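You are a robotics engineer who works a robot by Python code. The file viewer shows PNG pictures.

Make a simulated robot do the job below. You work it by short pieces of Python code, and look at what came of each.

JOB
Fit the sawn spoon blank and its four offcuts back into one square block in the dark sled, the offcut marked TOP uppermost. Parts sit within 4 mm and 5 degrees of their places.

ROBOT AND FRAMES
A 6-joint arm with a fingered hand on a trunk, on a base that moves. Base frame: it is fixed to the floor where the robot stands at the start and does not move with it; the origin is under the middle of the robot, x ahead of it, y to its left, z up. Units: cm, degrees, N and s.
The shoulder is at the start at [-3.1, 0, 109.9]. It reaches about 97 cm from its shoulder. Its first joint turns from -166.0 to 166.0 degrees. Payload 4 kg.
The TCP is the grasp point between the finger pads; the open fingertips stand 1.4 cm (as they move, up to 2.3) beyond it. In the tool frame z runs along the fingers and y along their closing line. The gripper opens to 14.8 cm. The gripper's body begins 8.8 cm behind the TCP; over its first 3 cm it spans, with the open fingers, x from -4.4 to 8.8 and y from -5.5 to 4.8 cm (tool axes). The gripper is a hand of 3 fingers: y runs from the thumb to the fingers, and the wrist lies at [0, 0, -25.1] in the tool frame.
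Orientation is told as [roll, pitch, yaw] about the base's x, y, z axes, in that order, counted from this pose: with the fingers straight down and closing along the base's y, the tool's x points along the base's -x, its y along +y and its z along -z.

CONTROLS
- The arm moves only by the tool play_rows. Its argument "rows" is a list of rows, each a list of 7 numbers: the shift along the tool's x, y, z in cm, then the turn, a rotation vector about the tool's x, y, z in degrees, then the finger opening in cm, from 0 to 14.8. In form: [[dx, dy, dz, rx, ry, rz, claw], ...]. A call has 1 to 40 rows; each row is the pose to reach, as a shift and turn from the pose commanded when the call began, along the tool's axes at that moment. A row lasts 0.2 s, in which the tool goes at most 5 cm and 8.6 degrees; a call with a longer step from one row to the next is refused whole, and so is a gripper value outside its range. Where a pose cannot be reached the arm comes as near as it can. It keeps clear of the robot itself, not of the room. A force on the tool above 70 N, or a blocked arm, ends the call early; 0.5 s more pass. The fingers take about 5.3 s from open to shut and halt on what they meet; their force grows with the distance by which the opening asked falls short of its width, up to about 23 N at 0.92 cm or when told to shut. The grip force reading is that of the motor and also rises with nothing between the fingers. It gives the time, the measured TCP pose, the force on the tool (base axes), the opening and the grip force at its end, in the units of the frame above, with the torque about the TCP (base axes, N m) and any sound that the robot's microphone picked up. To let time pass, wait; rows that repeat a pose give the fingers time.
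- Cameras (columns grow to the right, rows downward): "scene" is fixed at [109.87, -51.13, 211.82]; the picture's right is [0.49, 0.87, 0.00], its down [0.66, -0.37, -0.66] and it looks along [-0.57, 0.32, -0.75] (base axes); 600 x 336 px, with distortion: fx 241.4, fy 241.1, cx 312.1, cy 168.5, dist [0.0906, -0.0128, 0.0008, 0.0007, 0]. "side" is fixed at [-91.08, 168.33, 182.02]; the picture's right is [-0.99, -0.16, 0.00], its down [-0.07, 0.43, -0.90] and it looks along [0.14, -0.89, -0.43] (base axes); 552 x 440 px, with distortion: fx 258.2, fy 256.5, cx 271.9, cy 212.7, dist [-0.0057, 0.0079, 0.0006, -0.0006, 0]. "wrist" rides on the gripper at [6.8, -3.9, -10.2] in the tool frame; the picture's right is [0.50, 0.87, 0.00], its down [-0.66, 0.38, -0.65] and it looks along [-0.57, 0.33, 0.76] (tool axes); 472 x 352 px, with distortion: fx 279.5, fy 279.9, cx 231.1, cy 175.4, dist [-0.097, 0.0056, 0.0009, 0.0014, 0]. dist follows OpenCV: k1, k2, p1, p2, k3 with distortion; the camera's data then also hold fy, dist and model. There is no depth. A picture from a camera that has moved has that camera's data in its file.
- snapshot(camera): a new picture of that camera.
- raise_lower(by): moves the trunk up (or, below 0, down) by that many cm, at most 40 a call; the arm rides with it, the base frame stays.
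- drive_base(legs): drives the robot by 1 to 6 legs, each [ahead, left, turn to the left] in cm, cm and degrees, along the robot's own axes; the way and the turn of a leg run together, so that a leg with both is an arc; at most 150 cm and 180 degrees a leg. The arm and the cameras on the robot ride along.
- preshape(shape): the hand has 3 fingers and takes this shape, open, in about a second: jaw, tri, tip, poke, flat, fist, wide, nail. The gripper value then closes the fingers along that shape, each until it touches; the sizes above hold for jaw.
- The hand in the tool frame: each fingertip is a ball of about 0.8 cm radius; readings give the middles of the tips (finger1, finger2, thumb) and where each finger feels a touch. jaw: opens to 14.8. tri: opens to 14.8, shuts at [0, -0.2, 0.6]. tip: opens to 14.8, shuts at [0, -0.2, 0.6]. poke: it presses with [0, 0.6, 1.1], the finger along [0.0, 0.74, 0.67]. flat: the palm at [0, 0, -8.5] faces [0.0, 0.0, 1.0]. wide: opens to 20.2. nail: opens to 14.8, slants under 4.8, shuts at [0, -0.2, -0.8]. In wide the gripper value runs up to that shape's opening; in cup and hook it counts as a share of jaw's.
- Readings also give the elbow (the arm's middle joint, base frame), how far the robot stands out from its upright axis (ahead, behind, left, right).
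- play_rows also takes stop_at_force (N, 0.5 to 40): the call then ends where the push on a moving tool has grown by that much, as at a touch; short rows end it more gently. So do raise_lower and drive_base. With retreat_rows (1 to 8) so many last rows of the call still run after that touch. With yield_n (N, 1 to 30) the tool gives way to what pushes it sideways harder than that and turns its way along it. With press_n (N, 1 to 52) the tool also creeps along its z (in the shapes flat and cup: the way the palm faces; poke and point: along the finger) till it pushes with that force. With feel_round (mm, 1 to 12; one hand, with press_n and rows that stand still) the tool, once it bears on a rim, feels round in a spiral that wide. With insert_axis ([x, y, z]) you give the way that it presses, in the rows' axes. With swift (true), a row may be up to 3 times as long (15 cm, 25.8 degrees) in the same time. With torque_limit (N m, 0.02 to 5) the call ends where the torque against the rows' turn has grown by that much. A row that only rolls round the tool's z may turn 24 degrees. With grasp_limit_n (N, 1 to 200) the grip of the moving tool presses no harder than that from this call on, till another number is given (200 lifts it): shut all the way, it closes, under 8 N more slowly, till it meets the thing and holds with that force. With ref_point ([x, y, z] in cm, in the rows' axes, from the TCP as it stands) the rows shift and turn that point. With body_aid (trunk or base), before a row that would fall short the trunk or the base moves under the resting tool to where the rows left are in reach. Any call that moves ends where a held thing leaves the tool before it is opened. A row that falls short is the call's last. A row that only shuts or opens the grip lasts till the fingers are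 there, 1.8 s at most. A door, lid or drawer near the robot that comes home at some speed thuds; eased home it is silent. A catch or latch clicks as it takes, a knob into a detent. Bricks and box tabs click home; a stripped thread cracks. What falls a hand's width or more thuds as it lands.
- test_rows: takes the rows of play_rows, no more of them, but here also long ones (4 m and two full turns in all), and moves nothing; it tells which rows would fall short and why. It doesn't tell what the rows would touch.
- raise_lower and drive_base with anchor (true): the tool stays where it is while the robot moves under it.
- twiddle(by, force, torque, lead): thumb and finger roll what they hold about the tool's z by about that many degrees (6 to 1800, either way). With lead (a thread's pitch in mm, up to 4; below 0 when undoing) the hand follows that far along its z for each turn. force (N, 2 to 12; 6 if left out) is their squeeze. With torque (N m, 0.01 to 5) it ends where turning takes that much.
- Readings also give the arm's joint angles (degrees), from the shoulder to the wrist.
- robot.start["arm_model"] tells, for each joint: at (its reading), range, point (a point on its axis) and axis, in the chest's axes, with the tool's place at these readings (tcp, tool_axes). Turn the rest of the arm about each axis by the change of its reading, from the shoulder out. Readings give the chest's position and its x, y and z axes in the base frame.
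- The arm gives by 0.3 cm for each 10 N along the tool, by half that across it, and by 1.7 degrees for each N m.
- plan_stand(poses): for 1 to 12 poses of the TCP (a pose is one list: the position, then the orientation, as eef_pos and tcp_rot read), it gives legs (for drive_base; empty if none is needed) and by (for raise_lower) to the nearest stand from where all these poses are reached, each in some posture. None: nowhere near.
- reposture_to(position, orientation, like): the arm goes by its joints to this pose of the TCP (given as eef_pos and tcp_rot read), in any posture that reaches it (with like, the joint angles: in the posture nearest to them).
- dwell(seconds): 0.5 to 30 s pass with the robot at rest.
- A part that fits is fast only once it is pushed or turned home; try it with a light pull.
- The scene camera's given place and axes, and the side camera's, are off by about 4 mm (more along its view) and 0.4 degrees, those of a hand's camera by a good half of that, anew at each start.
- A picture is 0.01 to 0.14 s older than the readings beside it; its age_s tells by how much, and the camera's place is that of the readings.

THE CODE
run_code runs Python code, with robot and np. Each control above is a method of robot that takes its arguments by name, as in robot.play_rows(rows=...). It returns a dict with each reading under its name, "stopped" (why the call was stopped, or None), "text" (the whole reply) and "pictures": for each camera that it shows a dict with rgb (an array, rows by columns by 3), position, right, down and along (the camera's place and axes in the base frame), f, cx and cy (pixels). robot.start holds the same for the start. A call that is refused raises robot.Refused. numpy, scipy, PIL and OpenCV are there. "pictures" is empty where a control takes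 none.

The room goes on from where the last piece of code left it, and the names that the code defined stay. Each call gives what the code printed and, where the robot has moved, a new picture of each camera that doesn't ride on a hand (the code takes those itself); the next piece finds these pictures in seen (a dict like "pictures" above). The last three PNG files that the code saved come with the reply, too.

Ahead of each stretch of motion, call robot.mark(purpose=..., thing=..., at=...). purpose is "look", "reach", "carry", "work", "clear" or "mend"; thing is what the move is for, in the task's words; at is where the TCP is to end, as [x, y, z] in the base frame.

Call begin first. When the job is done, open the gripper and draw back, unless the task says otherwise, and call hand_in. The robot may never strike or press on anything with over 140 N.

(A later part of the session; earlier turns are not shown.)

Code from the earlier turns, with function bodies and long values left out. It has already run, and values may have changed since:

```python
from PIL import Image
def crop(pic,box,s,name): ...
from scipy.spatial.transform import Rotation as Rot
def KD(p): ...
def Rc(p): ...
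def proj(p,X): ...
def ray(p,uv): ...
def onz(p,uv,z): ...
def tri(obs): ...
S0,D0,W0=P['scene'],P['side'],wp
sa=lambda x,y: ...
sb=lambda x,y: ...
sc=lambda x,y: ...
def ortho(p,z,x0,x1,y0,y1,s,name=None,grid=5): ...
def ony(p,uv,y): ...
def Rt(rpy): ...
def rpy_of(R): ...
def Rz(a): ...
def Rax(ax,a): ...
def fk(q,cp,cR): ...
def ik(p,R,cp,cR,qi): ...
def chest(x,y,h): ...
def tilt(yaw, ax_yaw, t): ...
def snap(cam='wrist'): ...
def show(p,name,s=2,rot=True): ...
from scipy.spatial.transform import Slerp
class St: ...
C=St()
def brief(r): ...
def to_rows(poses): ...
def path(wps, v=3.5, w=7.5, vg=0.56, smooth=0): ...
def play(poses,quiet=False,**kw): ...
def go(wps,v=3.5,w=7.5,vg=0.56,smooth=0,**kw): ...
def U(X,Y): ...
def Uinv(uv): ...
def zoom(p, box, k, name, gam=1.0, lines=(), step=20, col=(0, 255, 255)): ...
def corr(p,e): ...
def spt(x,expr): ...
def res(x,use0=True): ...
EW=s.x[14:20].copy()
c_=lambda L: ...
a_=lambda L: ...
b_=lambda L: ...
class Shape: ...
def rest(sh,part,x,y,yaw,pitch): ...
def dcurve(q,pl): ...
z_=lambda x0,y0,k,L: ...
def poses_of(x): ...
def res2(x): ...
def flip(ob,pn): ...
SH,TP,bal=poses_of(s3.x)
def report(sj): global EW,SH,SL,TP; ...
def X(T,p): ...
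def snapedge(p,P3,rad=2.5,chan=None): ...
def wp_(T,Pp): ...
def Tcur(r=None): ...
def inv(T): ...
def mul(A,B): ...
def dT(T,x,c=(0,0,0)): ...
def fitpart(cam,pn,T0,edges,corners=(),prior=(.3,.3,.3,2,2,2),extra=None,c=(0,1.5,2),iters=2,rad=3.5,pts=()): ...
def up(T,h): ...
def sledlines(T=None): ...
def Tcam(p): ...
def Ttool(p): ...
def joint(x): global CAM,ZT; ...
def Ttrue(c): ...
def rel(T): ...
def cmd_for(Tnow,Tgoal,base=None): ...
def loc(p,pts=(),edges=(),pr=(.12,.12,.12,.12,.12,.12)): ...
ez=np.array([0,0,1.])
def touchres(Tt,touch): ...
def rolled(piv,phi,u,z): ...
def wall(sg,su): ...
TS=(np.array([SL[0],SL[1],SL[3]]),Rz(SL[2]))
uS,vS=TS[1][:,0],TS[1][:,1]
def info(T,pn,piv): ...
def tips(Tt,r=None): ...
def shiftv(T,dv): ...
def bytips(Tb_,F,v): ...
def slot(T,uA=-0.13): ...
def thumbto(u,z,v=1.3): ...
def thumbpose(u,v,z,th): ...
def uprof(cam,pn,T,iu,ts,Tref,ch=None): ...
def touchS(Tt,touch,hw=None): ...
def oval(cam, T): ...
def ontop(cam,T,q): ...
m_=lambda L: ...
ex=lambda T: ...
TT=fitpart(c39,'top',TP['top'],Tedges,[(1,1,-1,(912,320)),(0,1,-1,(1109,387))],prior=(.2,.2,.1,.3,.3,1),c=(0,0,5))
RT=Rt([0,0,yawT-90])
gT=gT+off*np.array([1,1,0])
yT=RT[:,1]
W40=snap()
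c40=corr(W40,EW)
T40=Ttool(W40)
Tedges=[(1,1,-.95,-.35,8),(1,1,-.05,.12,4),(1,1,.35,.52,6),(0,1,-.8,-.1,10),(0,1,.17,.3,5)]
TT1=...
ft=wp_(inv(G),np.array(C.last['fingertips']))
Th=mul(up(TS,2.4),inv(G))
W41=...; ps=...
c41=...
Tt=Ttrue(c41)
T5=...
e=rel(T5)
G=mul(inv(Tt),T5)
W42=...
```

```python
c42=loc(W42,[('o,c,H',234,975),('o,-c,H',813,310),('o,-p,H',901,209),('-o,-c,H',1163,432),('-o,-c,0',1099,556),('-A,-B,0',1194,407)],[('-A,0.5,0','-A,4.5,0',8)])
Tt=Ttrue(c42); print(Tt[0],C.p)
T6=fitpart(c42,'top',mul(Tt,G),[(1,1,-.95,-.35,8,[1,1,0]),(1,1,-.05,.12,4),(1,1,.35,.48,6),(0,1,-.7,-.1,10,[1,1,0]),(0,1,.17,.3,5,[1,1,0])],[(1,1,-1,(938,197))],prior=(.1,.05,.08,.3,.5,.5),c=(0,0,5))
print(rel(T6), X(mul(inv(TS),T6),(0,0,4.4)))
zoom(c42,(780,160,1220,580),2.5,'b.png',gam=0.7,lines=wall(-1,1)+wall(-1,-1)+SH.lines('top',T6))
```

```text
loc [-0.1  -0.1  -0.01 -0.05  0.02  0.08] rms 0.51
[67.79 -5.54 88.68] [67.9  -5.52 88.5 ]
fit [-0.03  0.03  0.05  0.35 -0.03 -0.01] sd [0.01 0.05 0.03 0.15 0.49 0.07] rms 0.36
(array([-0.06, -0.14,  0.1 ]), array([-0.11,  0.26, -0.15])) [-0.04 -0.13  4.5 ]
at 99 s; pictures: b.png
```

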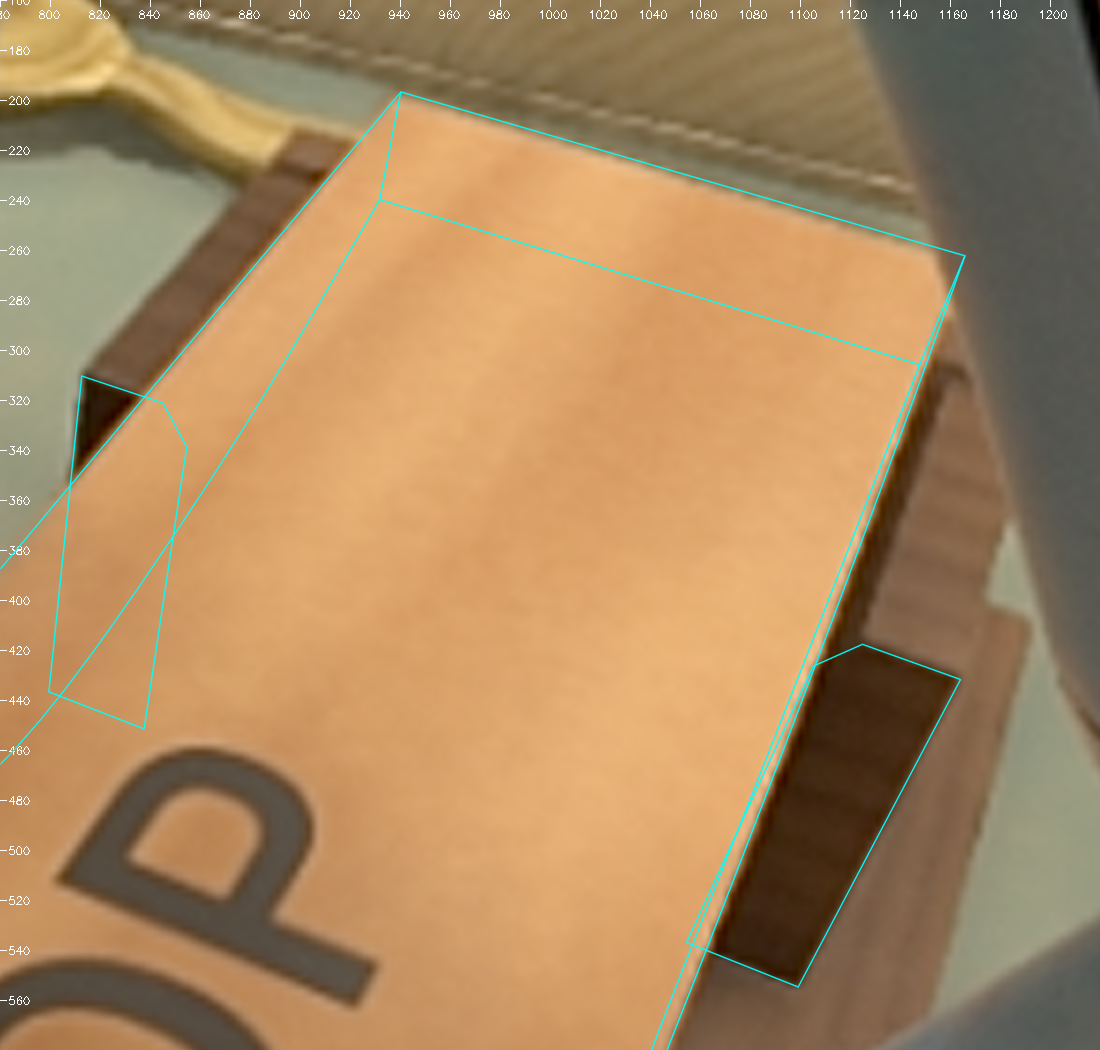

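```python
p1=C.p+0.07*vS+0.04*ez; pe=X(TS,(-12,5,13))
robot.mark(purpose='clear',thing='offcut marked TOP',at=pe.tolist())
C0=C.p.copy()
ps=[(p1,C.R,6.0),(p1,C.R,9.6),(p1+1*ez,C.R,10.0),(p1+3*ez,C.R,10.4)]
C.p=ps[-1][0]; C.g=10.4
ps+=path([(pe,Rt([0,0,-45]),14.8)],v=2.5,w=5)
C.p=C0
r=play(ps)
W43=snap(); c43=corr(W43,EW)
zoom(c43,(0,0,1416,1056),1,'a.png',step=100,gam=0.8)
zoom(c43,(250,250,1150,750),1.7,'b.png',step=50,gam=0.6)
crop(snap('scene'),(310,205,380,275),12,'c.png')
```

```text
{'t': 102.6, 'stopped': None, 'eef_pos': [53.95, -3.88, 96.4], 'tcp_rot': [0.0, 0.3, -45.3], 'contact_force': [-0.1, -0.2, 0.3], 'ft_torque': [-0.03, -0.01, -0.01], 'grip_width': 14.79, 'gripper_force': 0.0, 'fingertips': [[7.09, 4.12, 0.66], [-7.1, 4.05, 0.62], [0.02, -8.17, 0.58]], 'joint angles': [-10.1, -9.4, 0.0, 145.2, -2.4, 35.7, -32.8]}
{"joints allow a turn about the tool's z of": [200.0, -140.0], 'trunk travel left (down, up)': [-25.1, 6.6]}
cmd-meas [-0.05  0.06  0.01] [-0.21 -0.21  0.3 ]
at 103 s; pictures: scene, side, a.png, b.png, c.png
```

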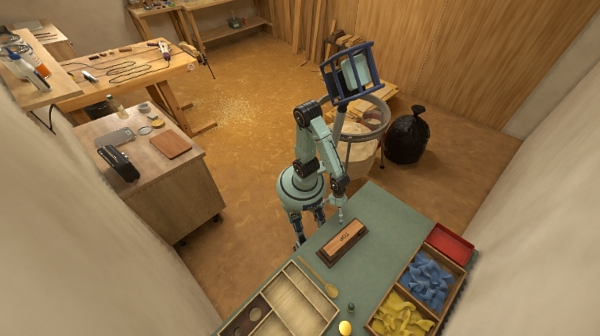

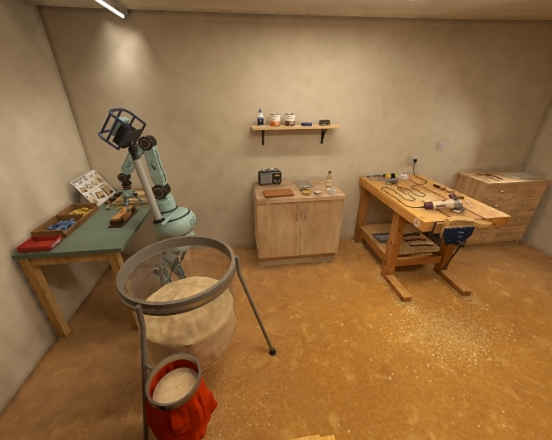

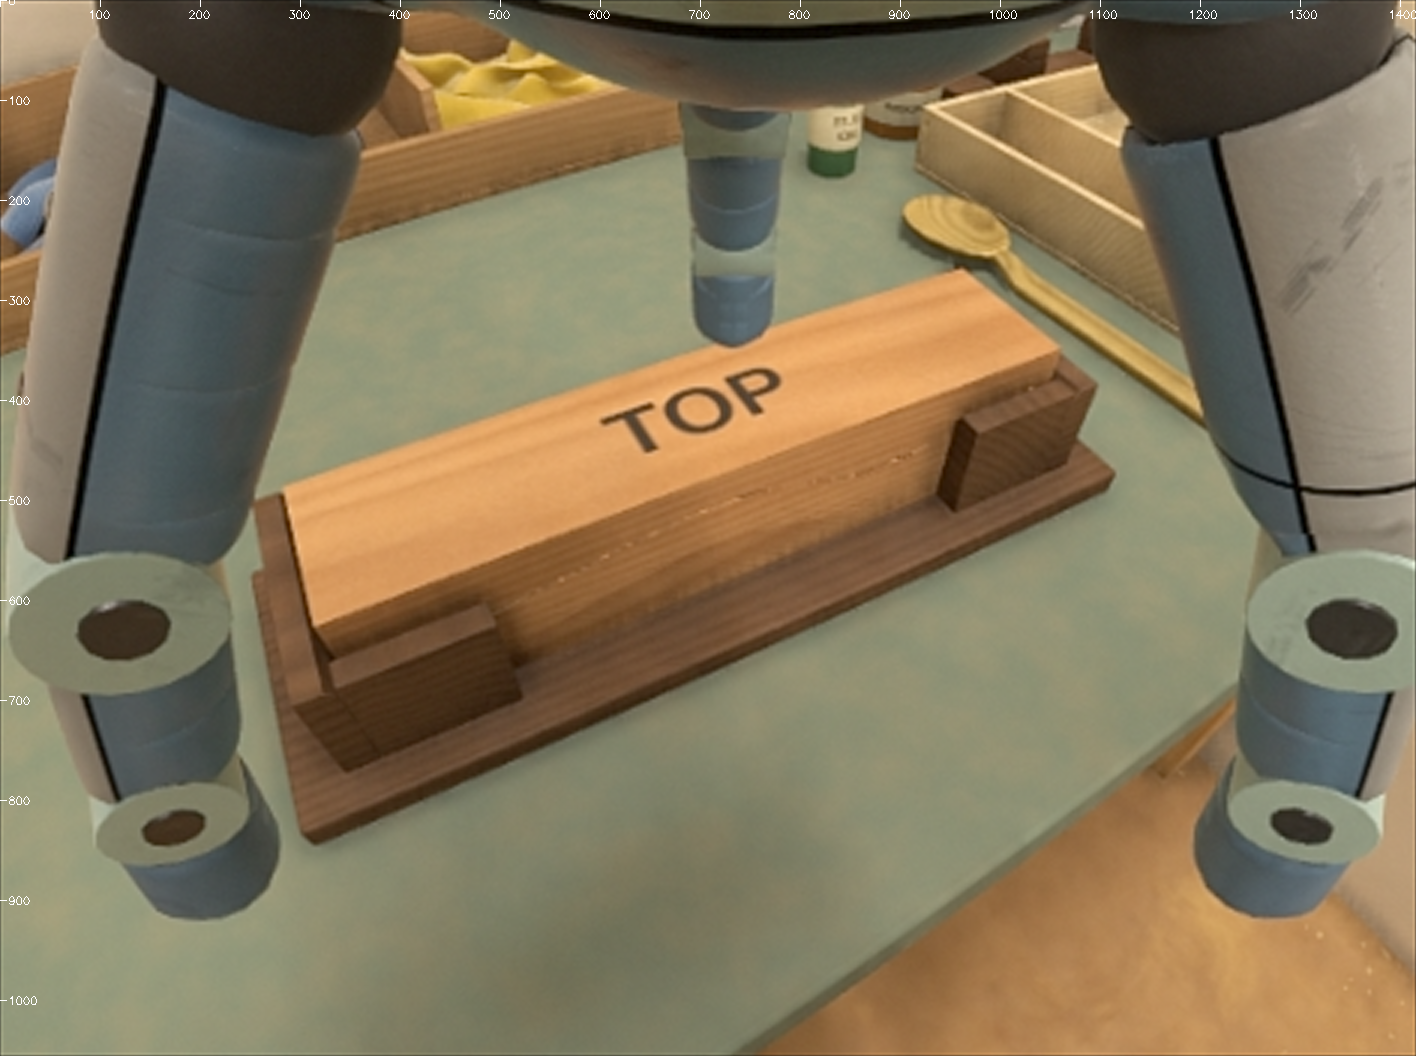

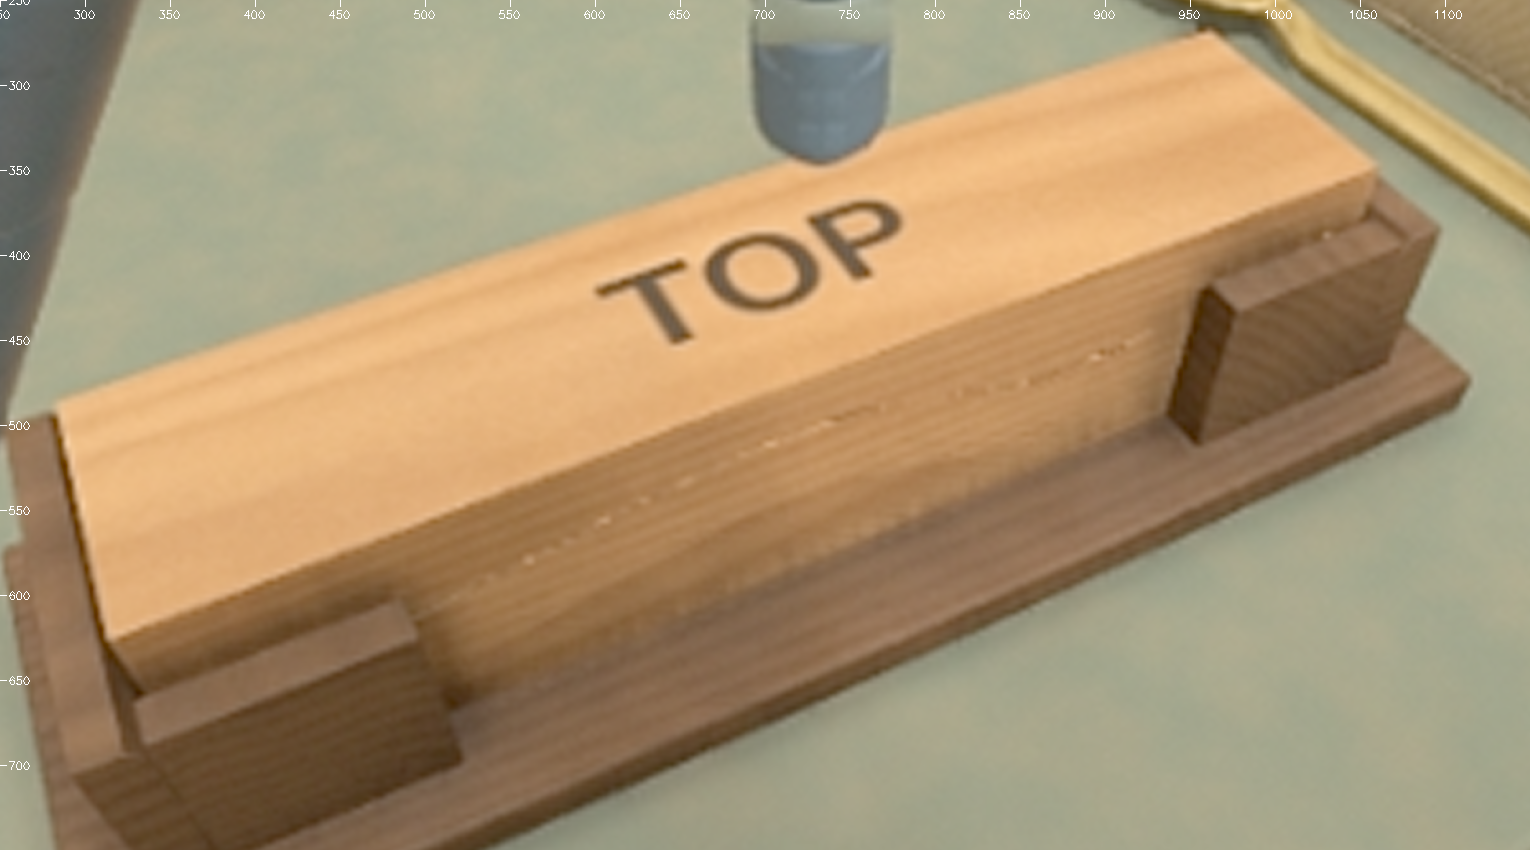

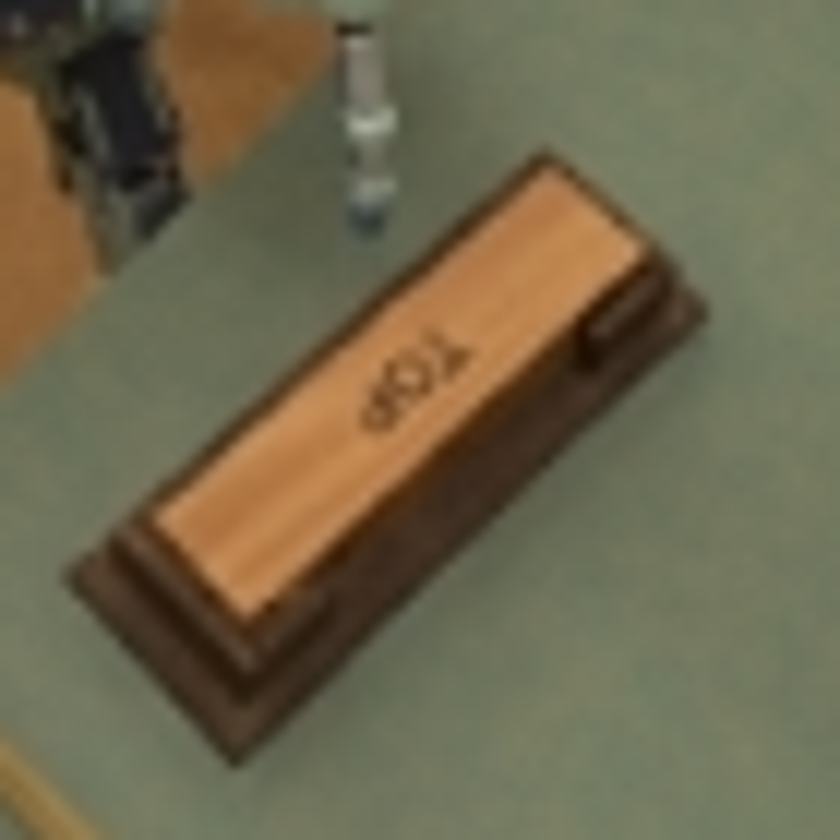

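```python
f_=lambda x,y:(250+x/1.7,250+y/1.7)
c43=loc(W43,[('-o,-p,H',*f_(1441,228)),('-o,-p,0',*f_(1389,362)),('-o,-c,0',*f_(1198,446)),('-o,-c,H',*f_(1234,314)),('-o,c,H',*f_(418,634)),('-o,c,0',*f_(463,760)),('-o,p,H',*f_(72,778)),('-o,p,0',346,771)])
T7=fitpart(c43,'top',TS,[(1,1,-.95,-.4,6),(1,1,0,.95,10),(0,1,-.95,.95,20,[1,1,1])],[(1,1,-1,f_(1211,28)),(0,1,-1,f_(1379,169)),(1,1,1,f_(55,403)),(0,1,1,f_(108,641))],prior=(.3,.3,.3,1,1,1),c=(0,0,5))
print('TOP centre offset',X(mul(inv(TS),T7),(0,0,4.4))-[0,0,4.4],'turn',rel(T7)[1])
S9=snap('scene')
a=Image.fromarray(np.hstack([S0['rgb'][165:336,215:490],S9['rgb'][165:336,215:490]])); a.resize((a.width*3,a.height*3),Image.BICUBIC).save('a.png')
```

```text
loc [-0.12  0.02 -0.03  0.    0.03 -0.01] rms 0.62
fit [-0.07  0.02  0.06 -0.32 -0.23 -0.38] sd [0.06 0.04 0.06 0.34 0.31 0.34] rms 0.24
TOP centre offset [-0.07  0.02  0.06] turn [-0.32 -0.23 -0.38]
at 103 s; pictures: a.png
```

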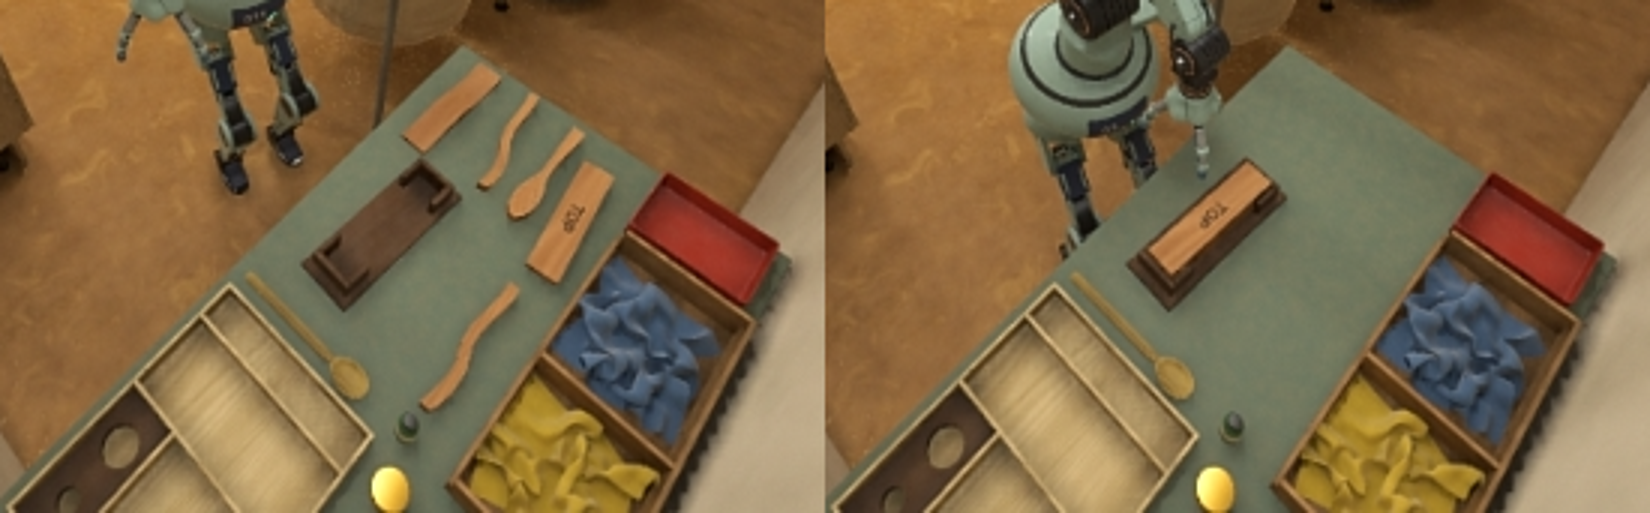

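Request:
hand_in()

```text
Handed in.
```

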